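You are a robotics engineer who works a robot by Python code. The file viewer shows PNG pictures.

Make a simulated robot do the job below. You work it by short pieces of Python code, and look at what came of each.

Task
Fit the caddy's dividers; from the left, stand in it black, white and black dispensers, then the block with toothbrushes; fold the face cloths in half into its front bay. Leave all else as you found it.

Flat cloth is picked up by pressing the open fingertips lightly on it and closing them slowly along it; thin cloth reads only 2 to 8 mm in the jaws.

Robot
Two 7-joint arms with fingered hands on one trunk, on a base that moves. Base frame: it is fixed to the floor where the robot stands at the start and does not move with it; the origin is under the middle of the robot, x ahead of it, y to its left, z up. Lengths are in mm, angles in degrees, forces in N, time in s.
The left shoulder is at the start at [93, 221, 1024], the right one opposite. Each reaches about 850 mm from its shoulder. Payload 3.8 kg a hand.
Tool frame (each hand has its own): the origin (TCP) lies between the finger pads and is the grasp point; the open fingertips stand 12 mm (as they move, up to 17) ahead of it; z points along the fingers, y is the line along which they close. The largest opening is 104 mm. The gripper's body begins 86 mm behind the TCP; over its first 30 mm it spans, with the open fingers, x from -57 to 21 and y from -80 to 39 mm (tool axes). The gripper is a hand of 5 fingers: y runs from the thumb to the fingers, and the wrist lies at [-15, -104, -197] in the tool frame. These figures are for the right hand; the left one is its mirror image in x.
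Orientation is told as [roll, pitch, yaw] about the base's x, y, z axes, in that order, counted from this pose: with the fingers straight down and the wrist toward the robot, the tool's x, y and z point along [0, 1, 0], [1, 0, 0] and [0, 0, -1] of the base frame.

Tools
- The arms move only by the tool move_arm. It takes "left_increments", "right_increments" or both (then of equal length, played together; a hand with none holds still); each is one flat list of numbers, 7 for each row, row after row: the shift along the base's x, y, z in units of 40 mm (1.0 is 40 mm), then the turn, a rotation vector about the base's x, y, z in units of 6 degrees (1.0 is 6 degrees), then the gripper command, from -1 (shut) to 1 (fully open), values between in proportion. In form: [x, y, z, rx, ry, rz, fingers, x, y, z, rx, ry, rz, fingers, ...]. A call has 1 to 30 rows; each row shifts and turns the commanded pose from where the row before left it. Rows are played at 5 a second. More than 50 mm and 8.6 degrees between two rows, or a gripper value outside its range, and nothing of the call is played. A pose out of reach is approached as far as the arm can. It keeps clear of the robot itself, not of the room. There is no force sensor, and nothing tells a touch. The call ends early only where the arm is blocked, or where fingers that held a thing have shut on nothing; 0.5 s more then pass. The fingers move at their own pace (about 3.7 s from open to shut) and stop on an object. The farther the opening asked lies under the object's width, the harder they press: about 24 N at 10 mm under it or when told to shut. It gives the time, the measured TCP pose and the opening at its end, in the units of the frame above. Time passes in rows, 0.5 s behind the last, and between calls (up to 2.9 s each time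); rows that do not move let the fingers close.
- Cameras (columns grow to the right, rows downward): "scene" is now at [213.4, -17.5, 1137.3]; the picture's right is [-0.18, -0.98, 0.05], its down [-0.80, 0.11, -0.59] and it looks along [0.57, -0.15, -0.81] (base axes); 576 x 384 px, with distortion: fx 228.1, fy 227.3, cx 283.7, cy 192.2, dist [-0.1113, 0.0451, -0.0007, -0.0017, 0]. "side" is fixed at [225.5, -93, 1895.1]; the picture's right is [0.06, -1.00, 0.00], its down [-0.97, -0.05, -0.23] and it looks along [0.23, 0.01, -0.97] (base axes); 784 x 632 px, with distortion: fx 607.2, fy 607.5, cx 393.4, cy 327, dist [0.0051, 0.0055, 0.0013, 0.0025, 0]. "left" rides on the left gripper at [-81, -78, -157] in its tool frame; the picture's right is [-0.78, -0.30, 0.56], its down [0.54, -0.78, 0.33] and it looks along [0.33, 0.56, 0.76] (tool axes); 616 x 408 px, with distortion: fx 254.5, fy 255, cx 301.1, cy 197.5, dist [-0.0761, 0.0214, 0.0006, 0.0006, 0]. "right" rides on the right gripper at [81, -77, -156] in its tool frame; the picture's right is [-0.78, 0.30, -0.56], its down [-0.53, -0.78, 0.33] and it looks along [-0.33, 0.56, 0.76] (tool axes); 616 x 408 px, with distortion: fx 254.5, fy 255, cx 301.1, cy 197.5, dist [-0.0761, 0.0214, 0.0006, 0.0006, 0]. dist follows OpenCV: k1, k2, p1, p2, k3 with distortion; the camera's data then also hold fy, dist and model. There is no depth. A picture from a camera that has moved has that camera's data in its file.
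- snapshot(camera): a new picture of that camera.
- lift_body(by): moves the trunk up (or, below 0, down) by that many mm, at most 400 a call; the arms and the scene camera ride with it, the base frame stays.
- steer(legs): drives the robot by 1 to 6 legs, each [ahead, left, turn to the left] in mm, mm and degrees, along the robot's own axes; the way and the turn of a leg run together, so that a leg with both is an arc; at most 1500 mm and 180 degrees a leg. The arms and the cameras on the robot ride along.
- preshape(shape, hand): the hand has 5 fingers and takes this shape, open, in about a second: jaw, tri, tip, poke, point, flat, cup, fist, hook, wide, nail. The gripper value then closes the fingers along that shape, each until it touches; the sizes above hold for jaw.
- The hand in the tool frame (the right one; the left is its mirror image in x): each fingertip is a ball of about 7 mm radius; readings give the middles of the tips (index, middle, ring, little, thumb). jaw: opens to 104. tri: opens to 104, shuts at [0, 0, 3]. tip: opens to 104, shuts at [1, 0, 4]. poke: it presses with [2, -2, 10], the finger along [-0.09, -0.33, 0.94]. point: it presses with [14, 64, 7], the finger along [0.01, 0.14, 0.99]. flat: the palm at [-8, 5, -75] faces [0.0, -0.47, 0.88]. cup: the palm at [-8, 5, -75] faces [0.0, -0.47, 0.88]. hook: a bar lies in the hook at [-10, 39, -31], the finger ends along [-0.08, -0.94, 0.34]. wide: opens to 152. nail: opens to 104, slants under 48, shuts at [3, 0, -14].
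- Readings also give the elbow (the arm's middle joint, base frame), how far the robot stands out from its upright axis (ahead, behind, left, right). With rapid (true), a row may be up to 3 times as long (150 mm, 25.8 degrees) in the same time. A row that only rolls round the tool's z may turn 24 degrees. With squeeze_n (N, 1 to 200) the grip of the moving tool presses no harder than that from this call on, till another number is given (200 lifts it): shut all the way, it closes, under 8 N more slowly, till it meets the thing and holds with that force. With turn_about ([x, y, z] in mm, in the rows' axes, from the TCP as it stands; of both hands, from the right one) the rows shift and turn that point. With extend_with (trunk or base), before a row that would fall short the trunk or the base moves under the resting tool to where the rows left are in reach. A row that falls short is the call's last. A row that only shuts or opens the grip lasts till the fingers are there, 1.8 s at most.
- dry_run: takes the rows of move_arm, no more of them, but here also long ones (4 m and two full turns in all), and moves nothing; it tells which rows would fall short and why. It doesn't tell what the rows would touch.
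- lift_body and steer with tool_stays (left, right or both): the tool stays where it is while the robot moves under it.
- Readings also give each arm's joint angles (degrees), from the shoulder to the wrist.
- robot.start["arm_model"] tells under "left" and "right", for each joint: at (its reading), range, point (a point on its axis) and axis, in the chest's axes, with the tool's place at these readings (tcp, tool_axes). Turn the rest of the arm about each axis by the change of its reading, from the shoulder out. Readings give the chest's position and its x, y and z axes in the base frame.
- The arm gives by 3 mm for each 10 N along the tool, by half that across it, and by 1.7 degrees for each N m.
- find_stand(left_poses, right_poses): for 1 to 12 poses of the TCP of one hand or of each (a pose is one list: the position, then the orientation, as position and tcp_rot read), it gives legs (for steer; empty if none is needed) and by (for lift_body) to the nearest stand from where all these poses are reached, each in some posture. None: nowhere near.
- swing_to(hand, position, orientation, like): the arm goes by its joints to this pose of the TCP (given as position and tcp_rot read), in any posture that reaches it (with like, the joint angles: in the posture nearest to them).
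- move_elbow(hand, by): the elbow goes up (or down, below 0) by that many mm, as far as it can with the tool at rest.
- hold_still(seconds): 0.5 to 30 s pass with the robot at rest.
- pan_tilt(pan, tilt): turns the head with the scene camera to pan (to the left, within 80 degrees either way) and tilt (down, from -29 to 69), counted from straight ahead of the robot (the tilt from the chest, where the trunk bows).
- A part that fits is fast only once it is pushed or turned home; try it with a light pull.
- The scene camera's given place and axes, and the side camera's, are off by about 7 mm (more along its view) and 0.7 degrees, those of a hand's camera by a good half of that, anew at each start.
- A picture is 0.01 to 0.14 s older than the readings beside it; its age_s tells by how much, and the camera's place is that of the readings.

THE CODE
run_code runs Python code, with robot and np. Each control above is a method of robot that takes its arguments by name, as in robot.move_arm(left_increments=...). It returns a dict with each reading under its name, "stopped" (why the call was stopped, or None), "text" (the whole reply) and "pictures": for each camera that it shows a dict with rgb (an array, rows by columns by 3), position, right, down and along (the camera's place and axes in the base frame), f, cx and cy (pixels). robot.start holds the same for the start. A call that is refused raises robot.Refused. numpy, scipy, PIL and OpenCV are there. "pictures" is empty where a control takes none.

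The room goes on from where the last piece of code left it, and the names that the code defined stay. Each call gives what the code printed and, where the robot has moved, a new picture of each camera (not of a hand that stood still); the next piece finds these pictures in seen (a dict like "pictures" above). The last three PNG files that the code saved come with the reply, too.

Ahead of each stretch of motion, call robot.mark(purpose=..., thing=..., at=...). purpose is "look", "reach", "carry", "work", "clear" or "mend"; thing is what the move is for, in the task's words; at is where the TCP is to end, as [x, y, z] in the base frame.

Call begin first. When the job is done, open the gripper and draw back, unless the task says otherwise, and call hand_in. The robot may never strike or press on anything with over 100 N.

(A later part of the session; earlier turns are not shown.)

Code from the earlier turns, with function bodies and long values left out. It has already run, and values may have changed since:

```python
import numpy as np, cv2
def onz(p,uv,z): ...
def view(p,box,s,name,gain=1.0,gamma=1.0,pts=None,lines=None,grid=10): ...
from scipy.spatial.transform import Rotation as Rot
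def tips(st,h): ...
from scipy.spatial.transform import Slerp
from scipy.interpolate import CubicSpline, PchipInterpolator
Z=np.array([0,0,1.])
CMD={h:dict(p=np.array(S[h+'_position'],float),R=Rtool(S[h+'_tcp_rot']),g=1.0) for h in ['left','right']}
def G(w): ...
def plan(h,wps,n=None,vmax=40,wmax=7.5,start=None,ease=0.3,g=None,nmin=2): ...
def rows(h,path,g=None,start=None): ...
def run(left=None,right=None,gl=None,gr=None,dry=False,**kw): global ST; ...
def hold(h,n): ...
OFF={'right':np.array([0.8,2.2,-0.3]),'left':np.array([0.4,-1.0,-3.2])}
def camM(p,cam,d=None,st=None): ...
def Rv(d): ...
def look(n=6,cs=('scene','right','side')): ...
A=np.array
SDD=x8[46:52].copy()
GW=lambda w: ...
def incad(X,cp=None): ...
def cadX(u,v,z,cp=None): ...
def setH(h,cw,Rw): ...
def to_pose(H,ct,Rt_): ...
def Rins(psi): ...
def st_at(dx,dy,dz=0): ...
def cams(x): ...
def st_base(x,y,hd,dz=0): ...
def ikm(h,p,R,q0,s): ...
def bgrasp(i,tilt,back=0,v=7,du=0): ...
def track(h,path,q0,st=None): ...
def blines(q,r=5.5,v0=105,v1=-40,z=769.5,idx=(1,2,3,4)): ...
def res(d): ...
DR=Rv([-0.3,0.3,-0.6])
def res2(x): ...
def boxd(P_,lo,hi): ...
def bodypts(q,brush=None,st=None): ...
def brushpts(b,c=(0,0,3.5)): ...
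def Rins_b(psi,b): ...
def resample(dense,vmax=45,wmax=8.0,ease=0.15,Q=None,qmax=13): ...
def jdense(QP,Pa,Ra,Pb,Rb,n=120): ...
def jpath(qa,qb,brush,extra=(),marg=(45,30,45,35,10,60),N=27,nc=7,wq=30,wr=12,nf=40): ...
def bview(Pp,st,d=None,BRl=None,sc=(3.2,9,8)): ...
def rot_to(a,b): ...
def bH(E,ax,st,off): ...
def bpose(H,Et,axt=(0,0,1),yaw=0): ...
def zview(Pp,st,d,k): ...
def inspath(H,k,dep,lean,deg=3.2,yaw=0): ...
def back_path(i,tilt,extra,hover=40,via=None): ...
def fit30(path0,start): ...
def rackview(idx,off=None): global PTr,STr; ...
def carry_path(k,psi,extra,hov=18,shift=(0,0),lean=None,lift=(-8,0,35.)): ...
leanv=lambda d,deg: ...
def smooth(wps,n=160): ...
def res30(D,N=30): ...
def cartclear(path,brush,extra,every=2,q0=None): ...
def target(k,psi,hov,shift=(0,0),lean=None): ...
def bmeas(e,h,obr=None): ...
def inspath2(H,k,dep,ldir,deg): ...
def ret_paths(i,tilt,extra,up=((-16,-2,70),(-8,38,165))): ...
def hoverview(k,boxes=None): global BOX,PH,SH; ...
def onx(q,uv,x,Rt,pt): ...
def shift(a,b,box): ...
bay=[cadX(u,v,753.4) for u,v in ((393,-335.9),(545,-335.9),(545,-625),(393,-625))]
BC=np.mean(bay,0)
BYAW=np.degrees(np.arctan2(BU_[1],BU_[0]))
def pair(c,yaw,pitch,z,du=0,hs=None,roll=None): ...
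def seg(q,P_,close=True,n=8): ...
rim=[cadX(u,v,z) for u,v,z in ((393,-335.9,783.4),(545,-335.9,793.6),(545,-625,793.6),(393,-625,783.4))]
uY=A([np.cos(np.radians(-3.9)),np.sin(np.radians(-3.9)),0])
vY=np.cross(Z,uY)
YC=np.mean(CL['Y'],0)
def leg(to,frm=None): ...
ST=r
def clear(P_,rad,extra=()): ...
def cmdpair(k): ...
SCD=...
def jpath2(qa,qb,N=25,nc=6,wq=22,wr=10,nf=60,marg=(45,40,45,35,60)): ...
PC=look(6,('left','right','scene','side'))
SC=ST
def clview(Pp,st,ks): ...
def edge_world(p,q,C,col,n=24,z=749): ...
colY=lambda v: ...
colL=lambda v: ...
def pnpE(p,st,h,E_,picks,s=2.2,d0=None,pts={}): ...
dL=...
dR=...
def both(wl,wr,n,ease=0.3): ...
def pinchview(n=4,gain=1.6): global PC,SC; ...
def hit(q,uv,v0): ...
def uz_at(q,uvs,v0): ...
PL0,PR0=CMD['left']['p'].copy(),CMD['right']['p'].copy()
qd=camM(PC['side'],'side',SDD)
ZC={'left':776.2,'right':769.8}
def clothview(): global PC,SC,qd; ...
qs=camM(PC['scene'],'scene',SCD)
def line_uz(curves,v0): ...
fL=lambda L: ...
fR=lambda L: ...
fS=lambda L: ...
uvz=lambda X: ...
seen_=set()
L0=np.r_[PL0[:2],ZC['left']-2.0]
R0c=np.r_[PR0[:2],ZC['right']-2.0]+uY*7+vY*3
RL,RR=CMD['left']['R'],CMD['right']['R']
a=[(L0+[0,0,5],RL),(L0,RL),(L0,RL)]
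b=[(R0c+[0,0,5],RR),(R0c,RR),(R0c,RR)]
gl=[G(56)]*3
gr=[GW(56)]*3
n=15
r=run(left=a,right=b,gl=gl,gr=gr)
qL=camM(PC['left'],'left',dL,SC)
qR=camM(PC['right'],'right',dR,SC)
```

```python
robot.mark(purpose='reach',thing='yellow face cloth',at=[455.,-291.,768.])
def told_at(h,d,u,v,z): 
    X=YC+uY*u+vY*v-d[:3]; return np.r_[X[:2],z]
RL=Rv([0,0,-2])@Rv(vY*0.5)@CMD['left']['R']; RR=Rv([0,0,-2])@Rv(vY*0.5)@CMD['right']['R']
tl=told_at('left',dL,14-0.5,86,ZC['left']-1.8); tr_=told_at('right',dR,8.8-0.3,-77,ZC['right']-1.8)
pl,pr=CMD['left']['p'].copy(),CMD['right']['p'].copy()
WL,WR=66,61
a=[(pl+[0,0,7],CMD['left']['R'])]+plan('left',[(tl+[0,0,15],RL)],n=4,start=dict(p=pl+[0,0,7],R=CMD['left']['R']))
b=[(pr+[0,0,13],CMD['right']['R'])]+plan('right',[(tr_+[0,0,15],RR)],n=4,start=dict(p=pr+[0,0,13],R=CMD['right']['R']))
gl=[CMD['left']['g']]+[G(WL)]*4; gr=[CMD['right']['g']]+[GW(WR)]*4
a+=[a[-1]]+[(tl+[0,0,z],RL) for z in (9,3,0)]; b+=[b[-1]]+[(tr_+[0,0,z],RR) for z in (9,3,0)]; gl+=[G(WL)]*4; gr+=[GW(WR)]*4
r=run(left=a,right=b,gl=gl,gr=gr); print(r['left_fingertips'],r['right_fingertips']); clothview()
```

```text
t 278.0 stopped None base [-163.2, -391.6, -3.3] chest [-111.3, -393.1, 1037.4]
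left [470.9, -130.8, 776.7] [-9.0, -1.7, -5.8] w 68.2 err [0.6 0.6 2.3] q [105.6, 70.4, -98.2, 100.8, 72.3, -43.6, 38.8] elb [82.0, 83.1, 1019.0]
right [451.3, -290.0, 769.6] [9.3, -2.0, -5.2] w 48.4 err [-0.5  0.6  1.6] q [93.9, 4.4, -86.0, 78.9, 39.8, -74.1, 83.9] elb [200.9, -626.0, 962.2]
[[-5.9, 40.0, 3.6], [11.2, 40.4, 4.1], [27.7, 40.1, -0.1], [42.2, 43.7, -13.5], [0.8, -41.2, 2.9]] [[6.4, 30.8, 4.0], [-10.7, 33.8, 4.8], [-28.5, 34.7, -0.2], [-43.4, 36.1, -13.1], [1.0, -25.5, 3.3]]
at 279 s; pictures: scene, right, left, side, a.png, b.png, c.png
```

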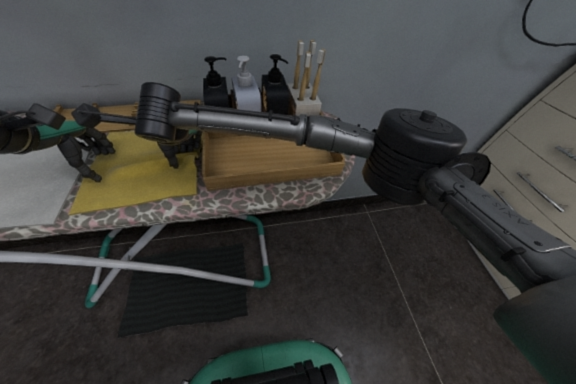

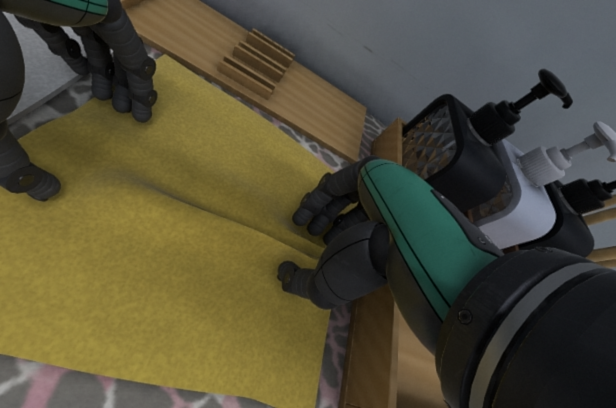

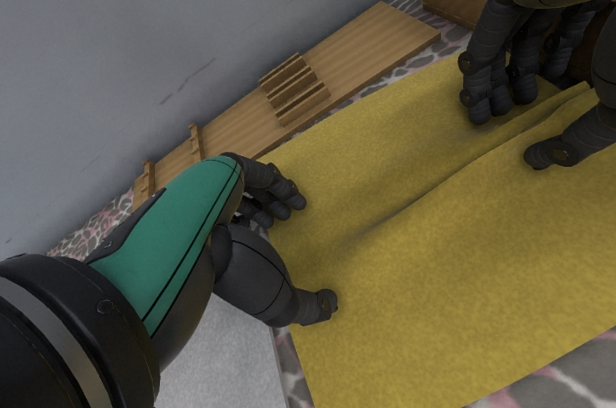

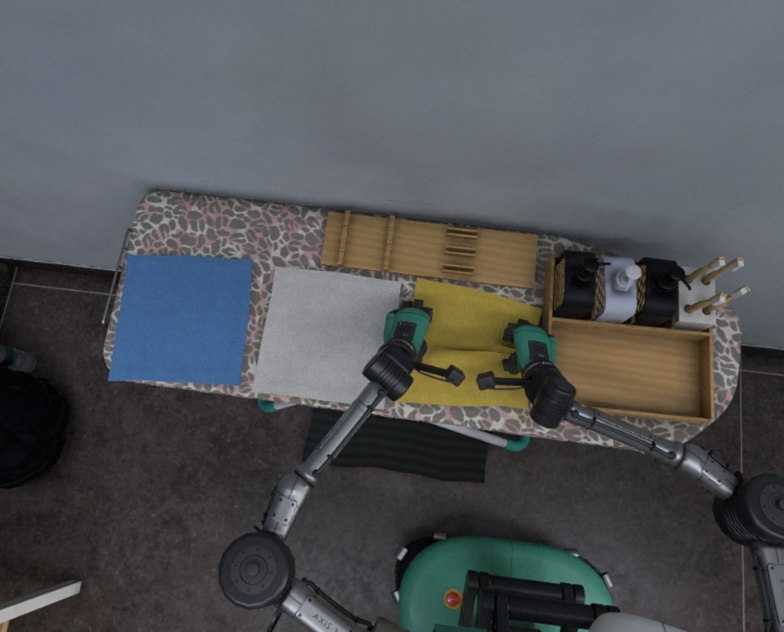

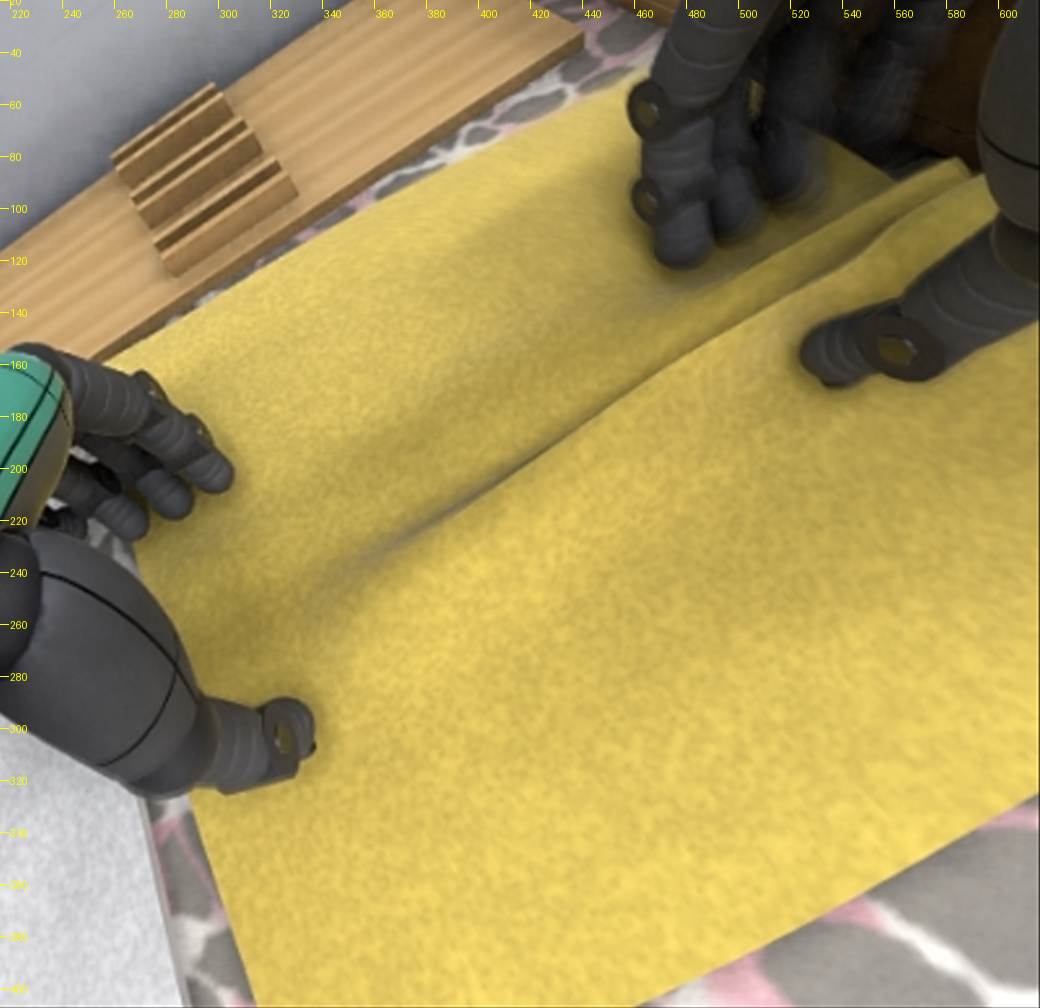

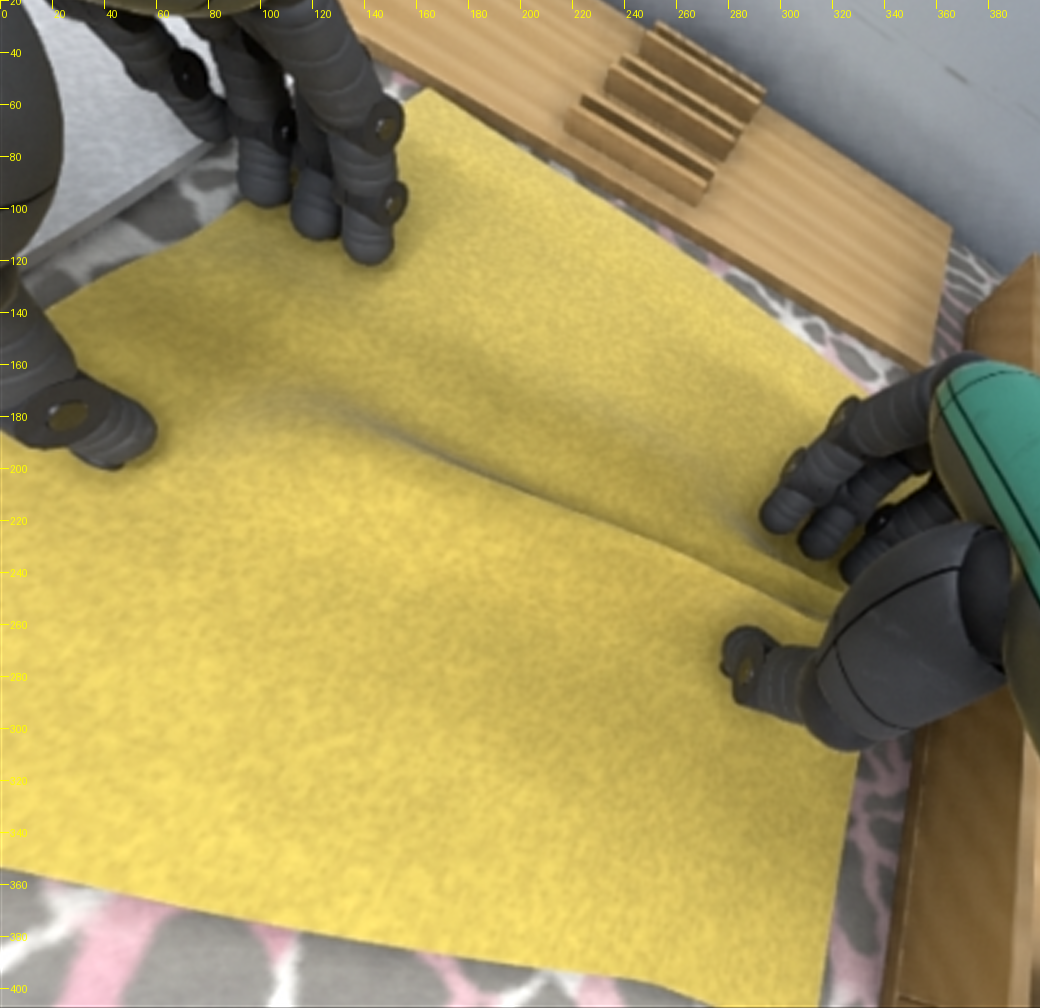

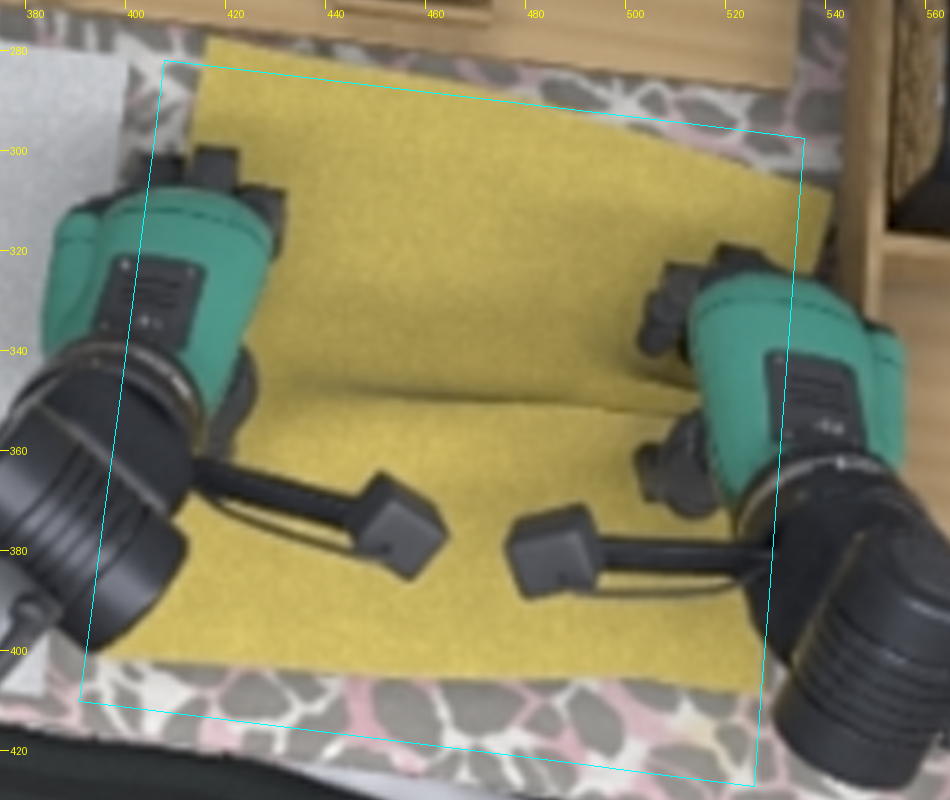

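```python
t_=robot.dry_run(left_increments=[0,0,0,0,0,0,CMD['left']['g']],right_increments=[0,0,0,0,0,0,CMD['right']['g']]); print(t_['text'])
PC=look(6,('left','right','scene','side'))
qL=camM(PC['left'],'left',dL,SC); qR=camM(PC['right'],'right',dR,SC)
print('side far',[uvz(onz(qd,u,750)) for u in fS([(207,38),(300,55),(500,92),(600,113),(700,145),(832,193)])])
print('side near',[uvz(onz(qd,u,750)) for u in fS([(105,655),(300,663),(480,674),(620,680),(755,695)])])
for h,d in (('left',dL),('right',dR)):
    Tp=A(t_[h+' fingertips at the last pose, as now bent (base frame)']); print(h,np.round((Tp+d[:3]-YC)@A([uY,vY,Z]).T,1).tolist())
view(PC['left'],(400,0,616,220),4.5,'a.png',gain=1.7,gamma=0.9,grid=20); view(PC['scene'],(60,115,220,215),8,'b.png',gain=1.9,gamma=1.2,grid=10)
```

```text
every row is in reach
left fingertips at the last pose, as now bent (base frame): [[510.0, -142.0, 772.0], [511.0, -125.0, 769.0], [513.0, -108.0, 770.0], [518.0, -91.0, 781.0], [430.0, -127.0, 770.0]]
right fingertips at the last pose, as now bent (base frame): [[476.0, -287.0, 765.0], [475.0, -303.0, 764.0], [471.0, -320.0, 763.0], [470.0, -336.0, 773.0], [430.0, -287.0, 765.0]]
side far [[137.5, 110.4], [135.1, 73.2], [130.0, -6.4], [126.4, -46.1], [118.4, -86.0], [105.5, -138.4]]
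side near [[-108.9, 119.7], [-102.5, 46.6], [-97.9, -20.9], [-93.4, -73.1], [-92.5, -123.7]]
left [[53.8, 78.1, 12.2], [53.7, 95.1, 9.2], [54.5, 112.2, 10.2], [58.3, 129.5, 21.2], [-27.0, 87.6, 10.2]]
right [[32.4, -71.7, 10.9], [32.5, -87.8, 9.9], [29.6, -105.0, 8.9], [29.7, -121.0, 18.9], [-13.5, -74.9, 10.9]]
at 279 s; pictures: scene, side, a.png, b.png
```

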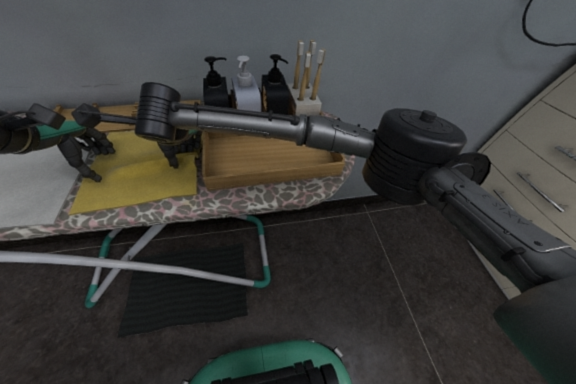

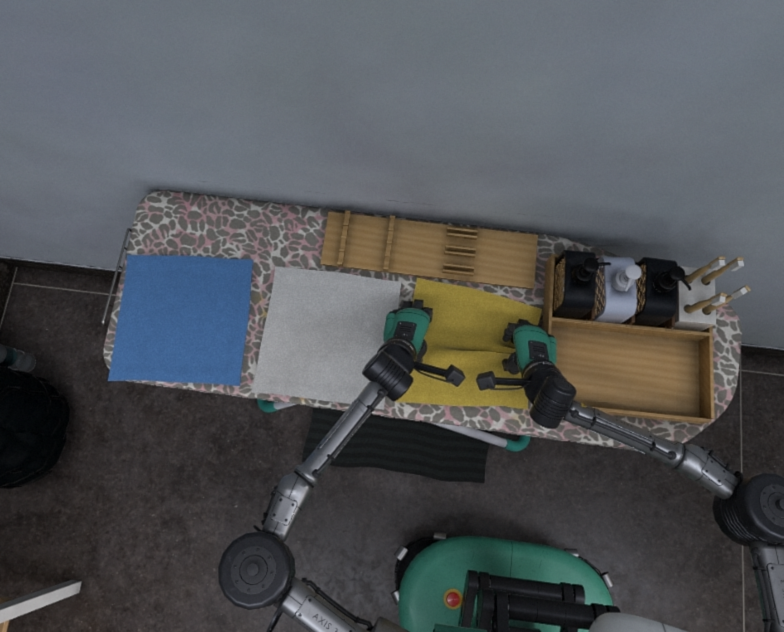

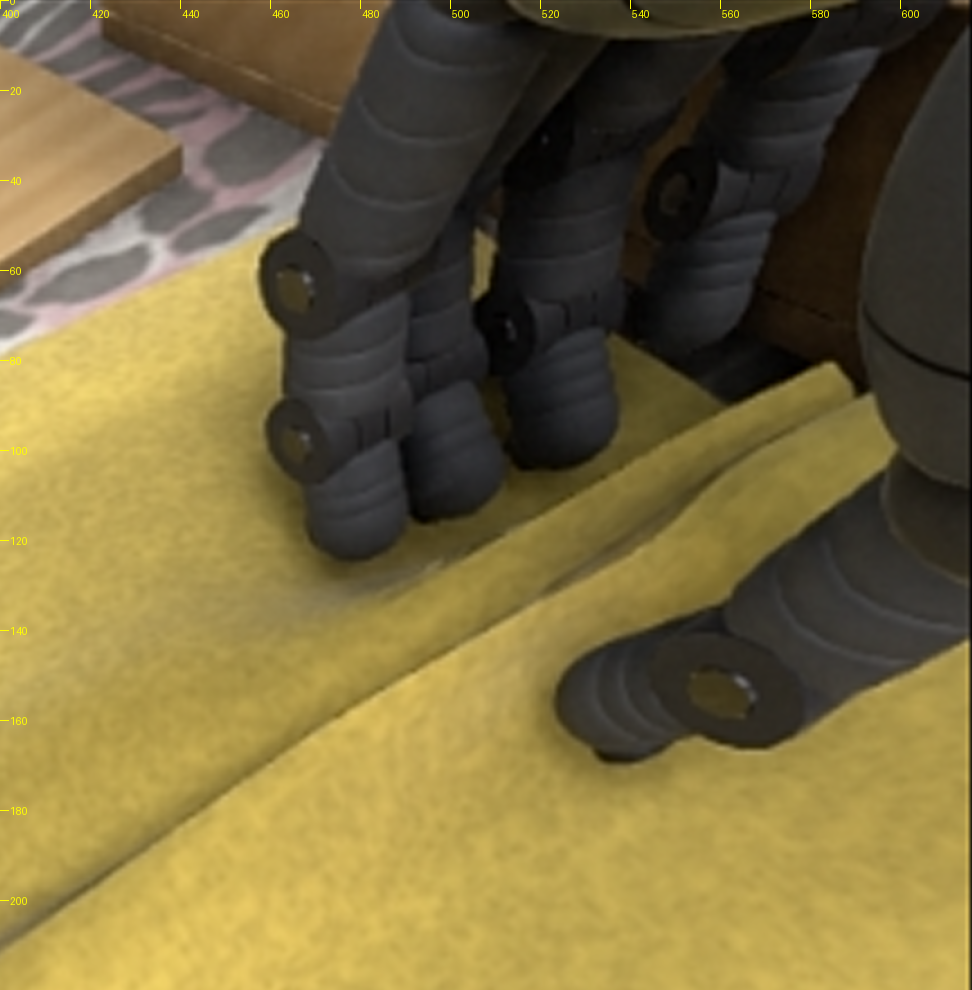

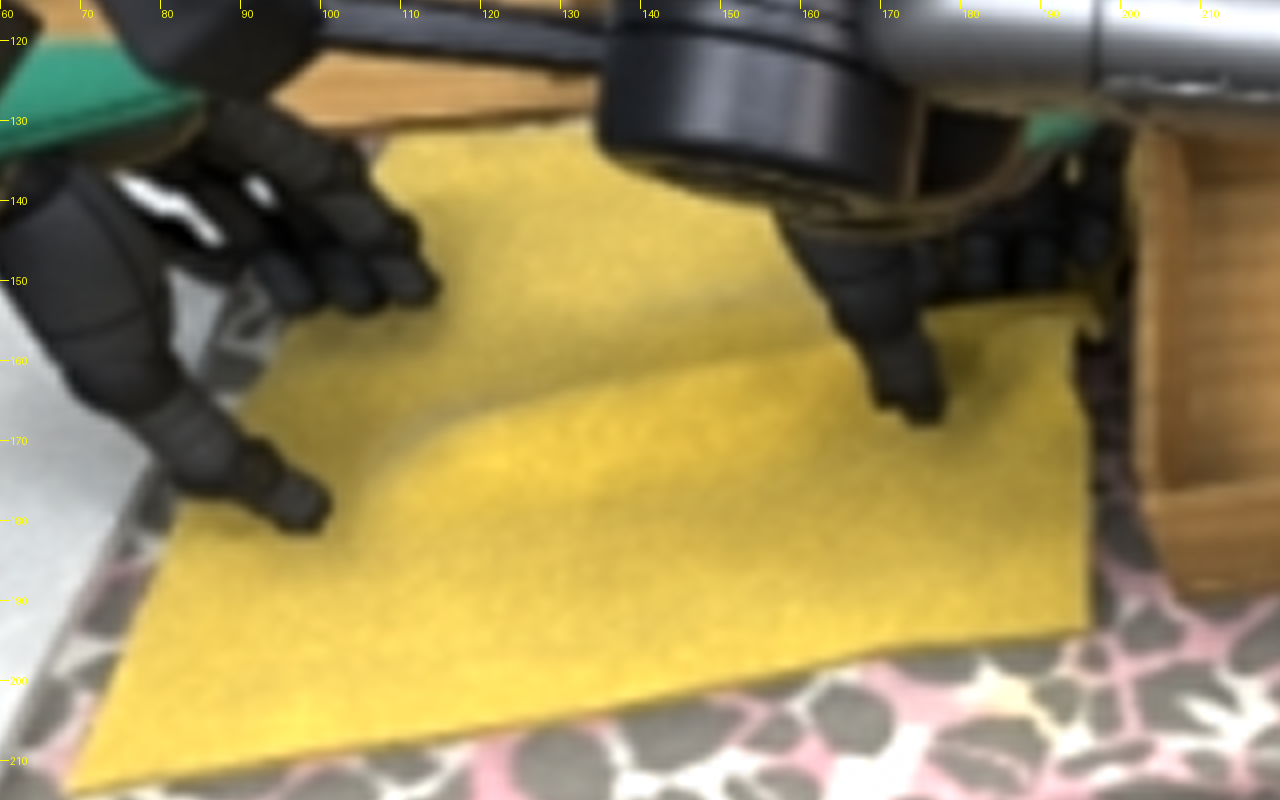

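```python
robot.mark(purpose='work',thing='yellow face cloth',at=[float(x) for x in CMD['right']['p']])
wl=[61,56,51,46,41,36,31,26,21,16]; wr_=[30]*7+[26,21,16]
pl,pr=CMD['left']['p'].copy(),CMD['right']['p'].copy()
a=[(pl+[0,0,0.6],CMD['left']['R'])]*10; b=hold('right',10)
r=run(left=a,right=b,gl=[G(w) for w in wl],gr=[GW(w) for w in wr_]); print(r['left_fingertips'],r['right_fingertips'])
clothview(); view(PC['scene'],(60,115,220,215),6,'d.png',gain=1.9,gamma=1.2,grid=10); view(PC['left'],(400,0,616,220),4.5,'a.png',gain=1.7,gamma=0.9,grid=20); view(PC['right'],(0,20,216,240),4.5,'b.png',gain=1.7,gamma=0.9,grid=20)
```

```text
t 283.0 stopped None base [-163.2, -391.6, -3.3] chest [-110.5, -393.0, 1037.3]
left [471.3, -130.8, 776.5] [-9.0, -1.8, -5.8] w 15.0 err [1.  0.6 1.5] q [105.6, 70.5, -98.1, 101.0, 72.0, -43.6, 39.0] elb [82.0, 83.1, 1019.0]
right [452.2, -290.5, 769.3] [9.2, -2.2, -5.2] w 16.4 err [0.4 0.1 1.3] q [94.0, 4.4, -86.0, 78.9, 39.7, -74.1, 83.9] elb [200.9, -626.0, 962.2]
[[-6.4, 13.4, 3.1], [9.8, 14.0, 2.9], [28.0, 11.3, 1.4], [43.3, 12.7, -12.3], [-1.5, -8.9, 0.3]] [[5.9, 12.6, 2.2], [-10.8, 13.0, 3.4], [-27.0, 12.1, 1.5], [-43.2, 12.5, -12.4], [2.3, -7.9, 0.9]]
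at 283 s; pictures: scene, right, left, side, d.png, a.png, b.png
```

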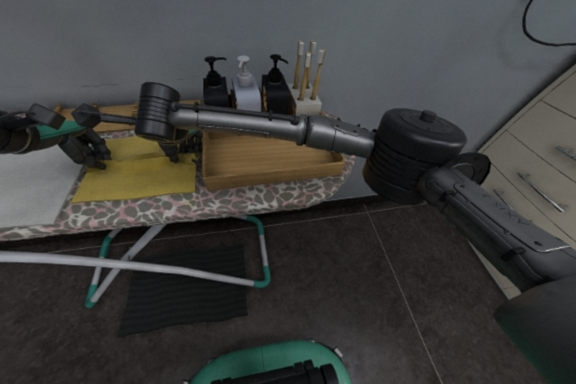

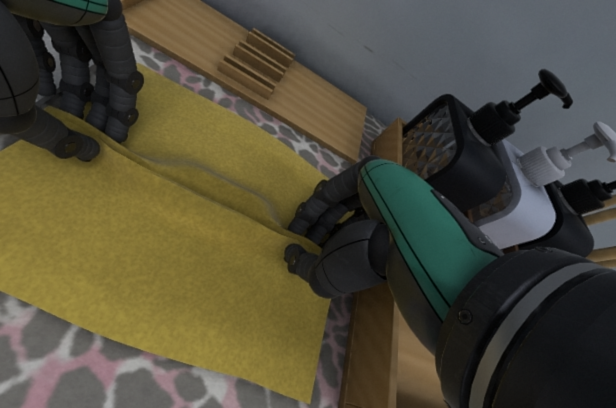

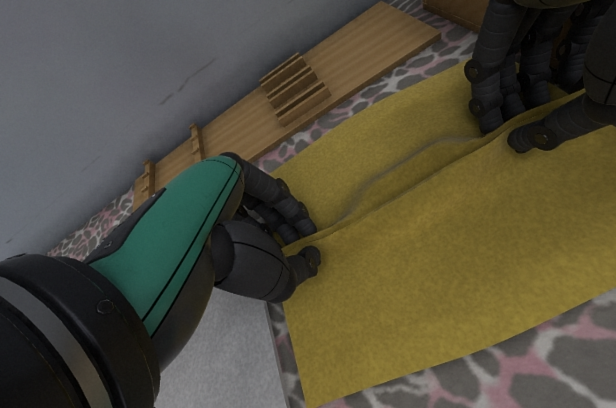

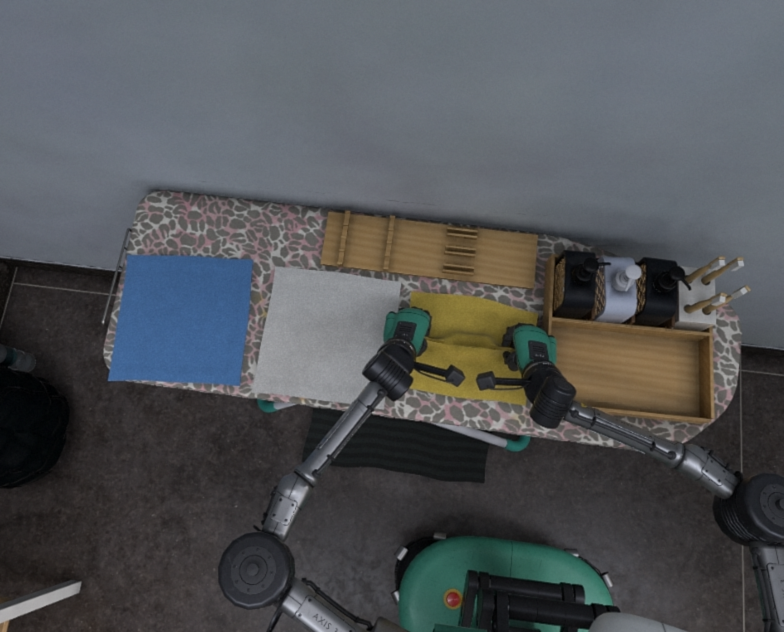

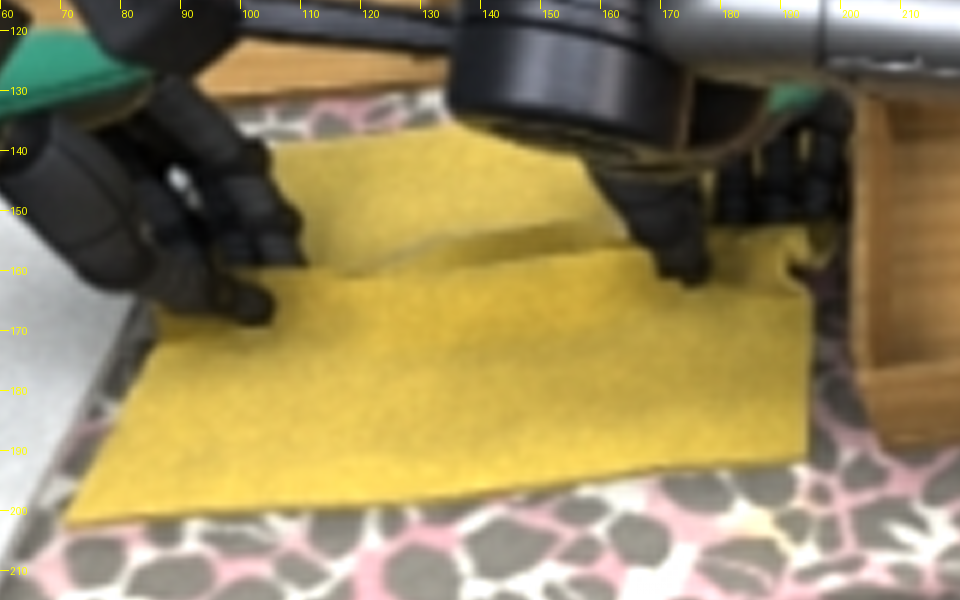

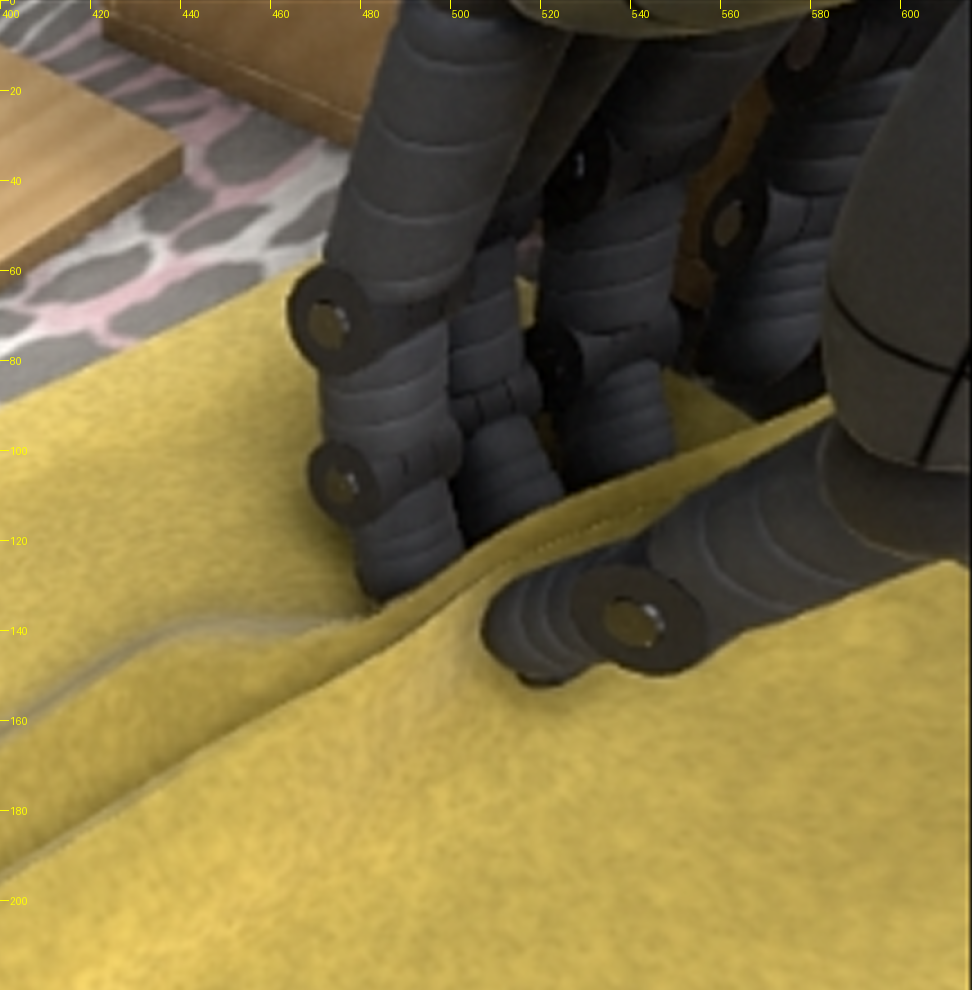

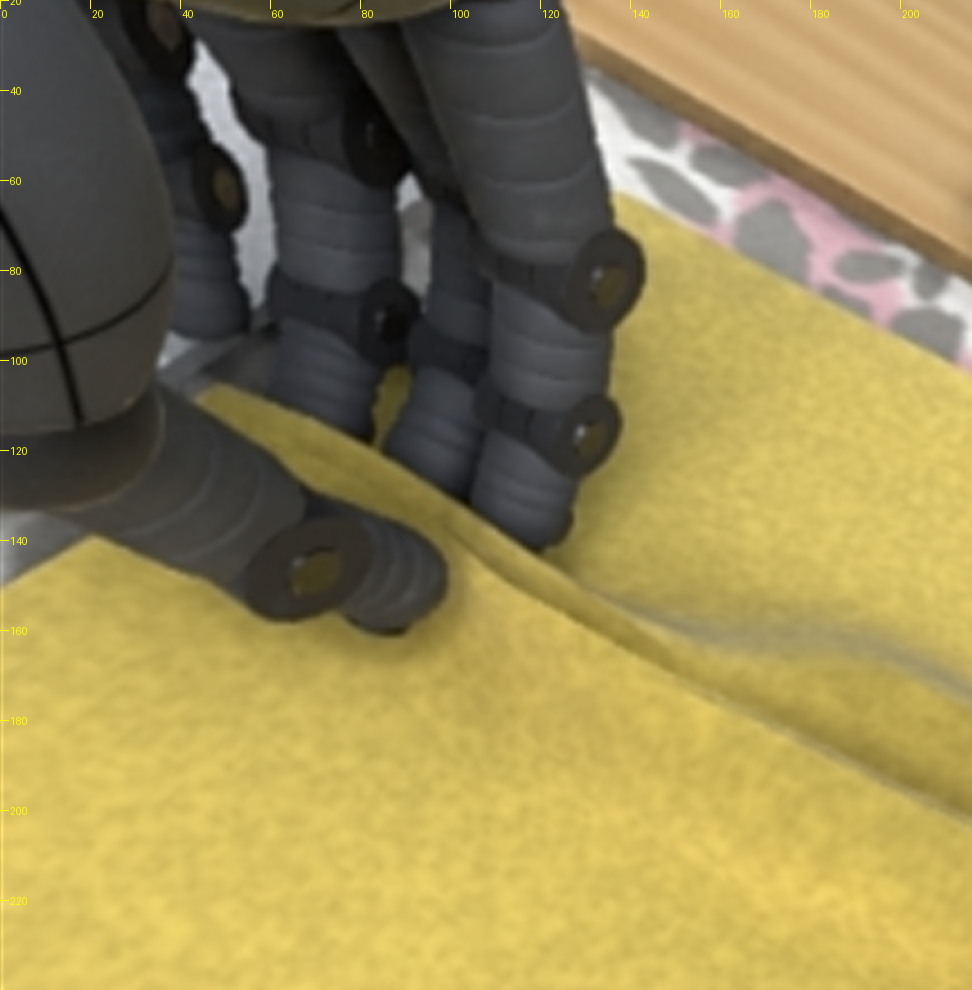

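```python
r=run(left=hold('left',2),right=hold('right',2),gl=-1,gr=-1,squeeze_n=22); print(r['left_fingertips'],r['right_fingertips'])
robot.mark(purpose='carry',thing='yellow face cloth',at=[float(x) for x in cmdpair(pair(BC,BYAW,-18,780,du=-35))['right'][0]])
pl,pr=CMD['left']['p'].copy(),CMD['right']['p'].copy()
a,b=both([(pl+[0,0,12],None),(pl+[0,0,50],None)],[(pr+[0,0,12],None),(pr+[0,0,50],None)],6)
r=run(left=a,right=b); print(r['left_fingertips'],r['right_fingertips'])
clothview()
```

```text
t 284.1 stopped None base [-163.2, -391.6, -3.3] chest [-110.6, -393.1, 1037.3]
left [471.2, -131.2, 776.6] [-9.0, -1.8, -5.9] w 8.5 err [0.9 0.2 1.6] q [105.6, 70.5, -98.1, 101.0, 72.1, -43.6, 38.9] elb [82.0, 83.1, 1019.0]
right [452.0, -290.4, 769.6] [9.2, -2.2, -5.1] w 7.7 err [0.2 0.2 1.6] q [94.0, 4.4, -86.0, 79.0, 39.7, -74.1, 83.9] elb [200.9, -626.0, 962.2]
[[-4.6, 11.0, 3.2], [10.6, 11.1, 2.7], [27.7, 7.6, -0.2], [43.1, 9.6, -12.2], [0.1, -6.1, 1.4]] [[5.1, 10.6, 3.8], [-10.9, 10.1, 3.7], [-27.6, 7.6, -0.2], [-43.2, 9.0, -12.5], [1.0, -6.1, 1.4]]
t 285.8 stopped None base [-163.2, -391.6, -3.3] chest [-110.0, -392.7, 1037.6]
left [470.4, -131.0, 824.1] [-9.1, -1.4, -5.8] w 5.6 err [ 0.1  0.4 -0.9] q [109.3, 71.3, -94.7, 102.0, 76.4, -50.1, 36.5] elb [78.0, 85.0, 1029.1]
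right [451.8, -290.4, 816.9] [9.2, -1.9, -5.3] w 4.8 err [-0.   0.2 -1.1] q [98.1, 4.6, -83.1, 80.3, 43.8, -78.0, 82.1] elb [204.8, -627.0, 985.0]
[[-5.6, 9.9, 4.2], [10.7, 10.1, 2.9], [27.3, 4.7, 0.4], [41.6, 6.6, -11.9], [-1.3, -6.4, 0.4]] [[6.2, 11.6, 4.4], [-10.3, 9.1, 4.2], [-29.0, 5.5, 0.0], [-43.6, 5.6, -11.8], [1.2, -7.2, 1.0]]
at 286 s; pictures: scene, right, left, side, a.png, b.png, c.png
```

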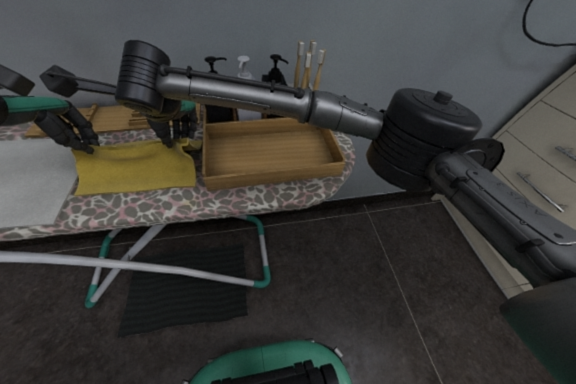

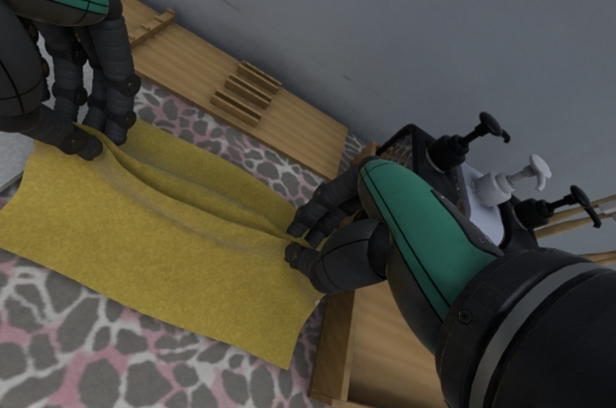

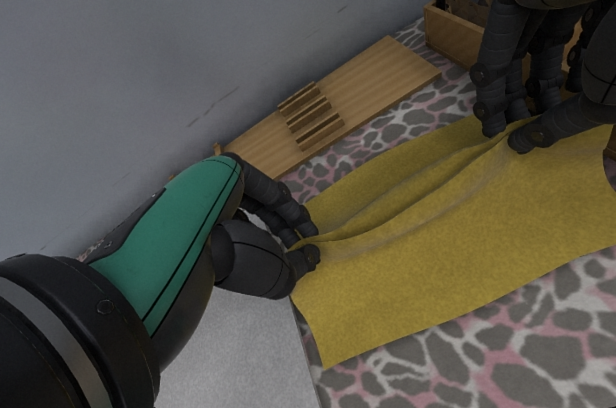

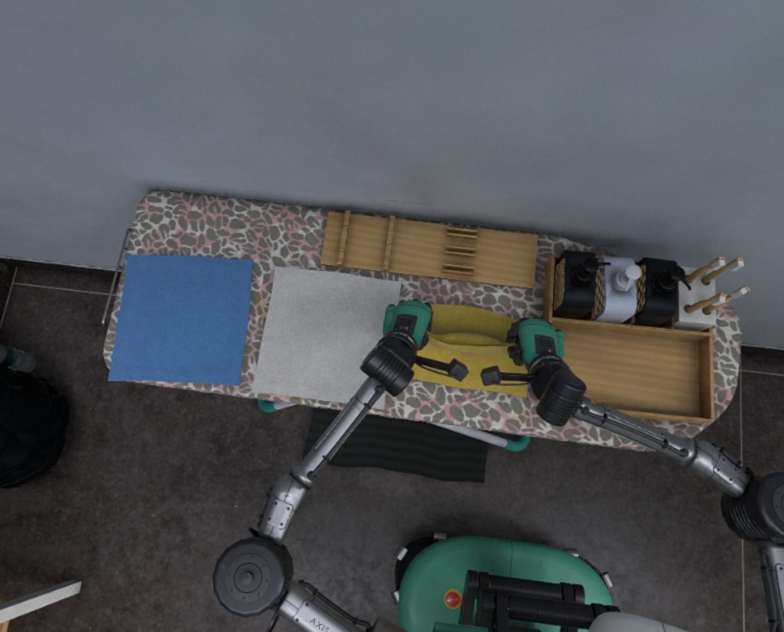

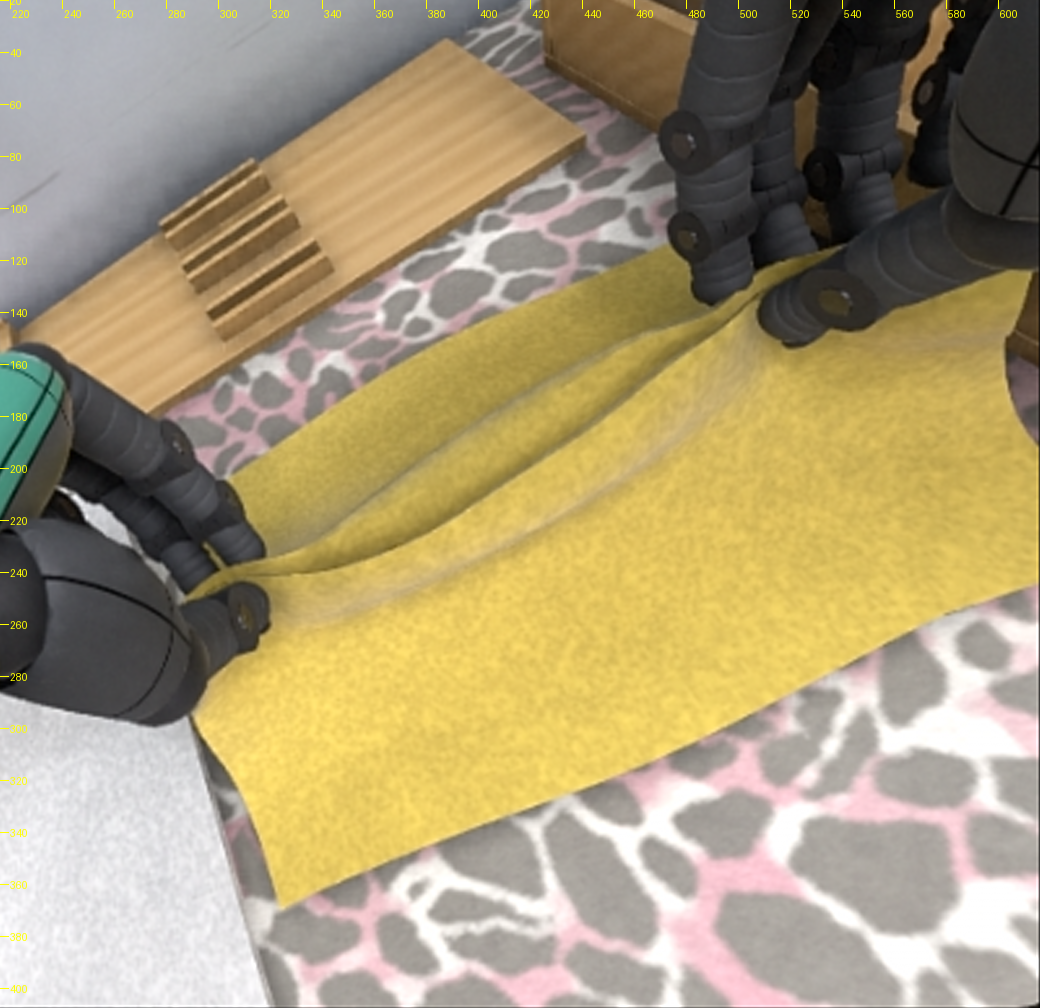

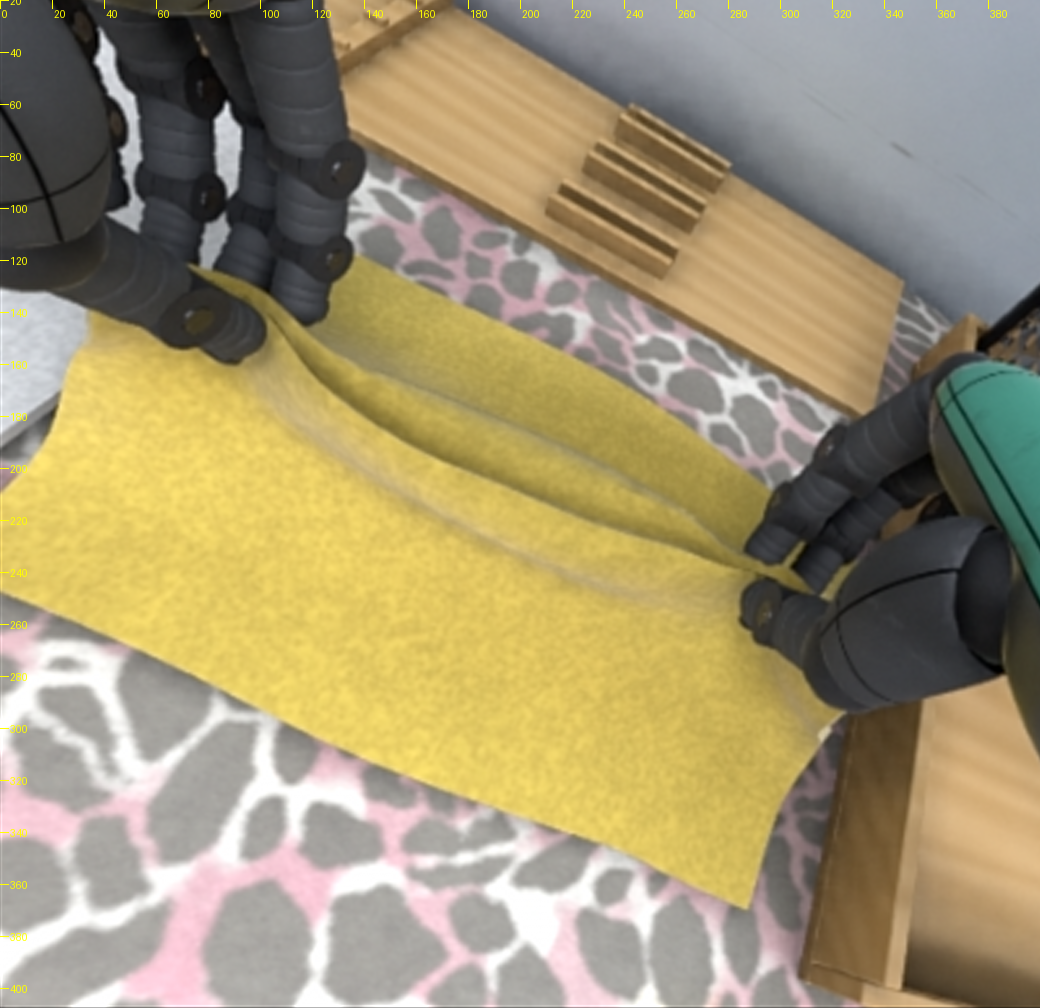

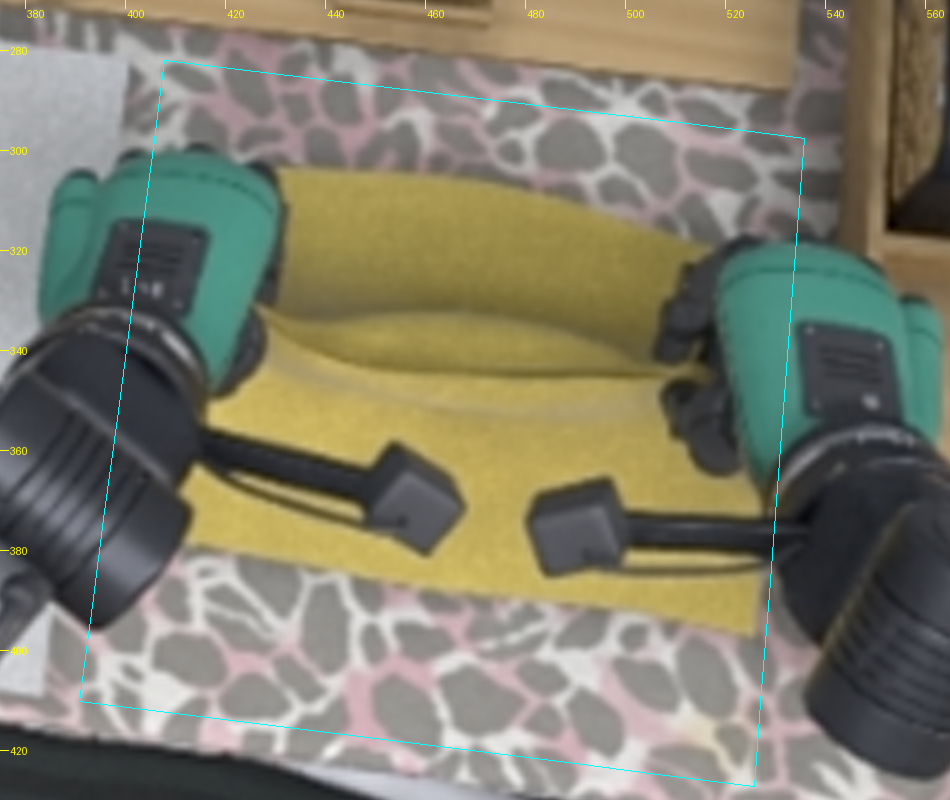

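```python
OFF['left']=A([1,-1.1,-13.5]); OFF['right']=A([3.4,-4.2,-7.3])
OFFY={h:OFF[h].copy() for h in OFF}; OFFBAY={'left':A([2.5,-5,-12.]),'right':A([3.5,-8,-6.])}
def pairc(c,yaw,pitch,z,du=0,dv=0,off=None,hs=81.7):
    off=off or OFFBAY; v=A([-np.sin(np.radians(yaw)),np.cos(np.radians(yaw))]); k=pair(A(c)[:2]+v*dv,yaw,pitch,z,du,hs=hs)
    return {h:(k[h][0]-off[h],(DR.T if h=='right' else np.eye(3))@k[h][1]) for h in k}
def mixoff(f,a,b): return {h:a[h]*(1-f)+b[h]*f for h in a}
def plan2(ks,vmax=32,wmax=6,ease=0.25,n=None):
    """both hands through the same list of pair poses, in step"""
    P_={h:A([CMD[h]['p']]+[k[h][0] for k in ks]) for h in ('left','right')}; R_={h:Rot.from_matrix(A([CMD[h]['R']]+[k[h][1] for k in ks])) for h in P_}
    d=np.max([np.maximum(np.linalg.norm(np.diff(P_[h],axis=0),axis=1)/vmax,np.degrees((R_[h][1:]*R_[h][:-1].inv()).magnitude())/wmax) for h in P_],0); t=np.r_[0,np.cumsum(np.maximum(d,1e-3))]
    N=n or int(np.ceil(t[-1]/(1-ease)*1.05)); x=(np.arange(N)+0.5)/N; w=np.minimum(1,np.minimum(x,1-x)/ease); s=np.clip(np.cumsum(w)/w.sum()*t[-1],0,t[-1])
    out=[]
    for h in ('left','right'):
        f=PchipInterpolator(t,P_[h],axis=0); sl=Slerp(t,R_[h]); out.append([(f(a),sl(a).as_matrix()) for a in s])
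    return out
def dry2(a,b):
    t_=robot.dry_run(left_increments=rows('left',a)[0],right_increments=rows('right',b)[0])['text']; assert 'every row is in reach' in t_,t_
c0=(A(ST['left_position'])+OFF['left']+A(ST['right_position'])+OFF['right'])/2; print(c0)
ks=[pairc(c0,-5.7,-5,895,off=OFFY),pairc(c0+[-3,-45,0],-5.2,-12,930,off=mixoff(0.15,OFFY,OFFBAY)),pairc(BC,BYAW,-25,930,du=28,dv=60,off=mixoff(0.8,OFFY,OFFBAY)),pairc(BC,BYAW,-30,905,du=33,dv=2)]
a,b=plan2(ks); print(len(a)); dry2(a,b)
r=run(left=a,right=b); print(r['left_fingertips'],r['right_fingertips'])
def bayview(lines=[]):
    global PC,SC,qd,qs,qL,qR
    PC=look(5,('left','right','scene','side')); SC=ST; qd=camM(PC['side'],'side',SDD); qs=camM(PC['scene'],'scene',SCD)
    qL=camM(PC['left'],'left',np.r_[OFFBAY['left'],0.2,0.6,-0.4],SC); qR=camM(PC['right'],'right',np.r_[OFFBAY['right'],-0.4,-0.3,-0.5],SC)
    view(qs,(180,60,370,200),6.5,'c.png',gain=1.4,gamma=0.8,lines=[seg(qs,bay)],grid=20)
    view(qL,(0,0,616,408),2.1,'a.png',gain=1.4,gamma=0.8,lines=[seg(qL,rim)],grid=50); view(qR,(0,0,616,408),2.1,'b.png',gain=1.4,gamma=0.8,lines=[seg(qR,rim)],grid=50)
bayview()
```

```text
[ 463.3 -213.3  810.1]
18
t 289.7 stopped None base [-163.2, -391.6, -3.3] chest [-110.1, -393.0, 1037.3]
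left [467.7, -425.2, 916.4] [-9.2, -29.9, -2.4] w 2.7 err [ 0.5  0.2 -0.6] q [112.5, 34.1, -94.8, 112.6, 26.2, -71.5, 94.5] elb [206.0, -50.9, 1048.1]
right [459.5, -585.4, 909.9] [9.3, -30.3, -1.9] w 2.3 err [ 0.1  0.3 -1.1] q [94.4, 63.2, -76.6, 121.4, 28.2, -54.0, 74.7] elb [54.0, -871.9, 997.9]
[[-7.4, 10.7, 5.4], [10.8, 9.8, 3.1], [28.3, 4.0, 1.2], [41.5, 6.4, -11.4], [-0.9, -4.7, 0.8]] [[6.3, 11.8, 4.4], [-11.6, 9.4, 5.1], [-28.2, 3.4, -0.2], [-42.7, 5.1, -12.8], [0.6, -5.0, 0.7]]
at 291 s; pictures: scene, right, left, side, c.png, a.png, b.png
```

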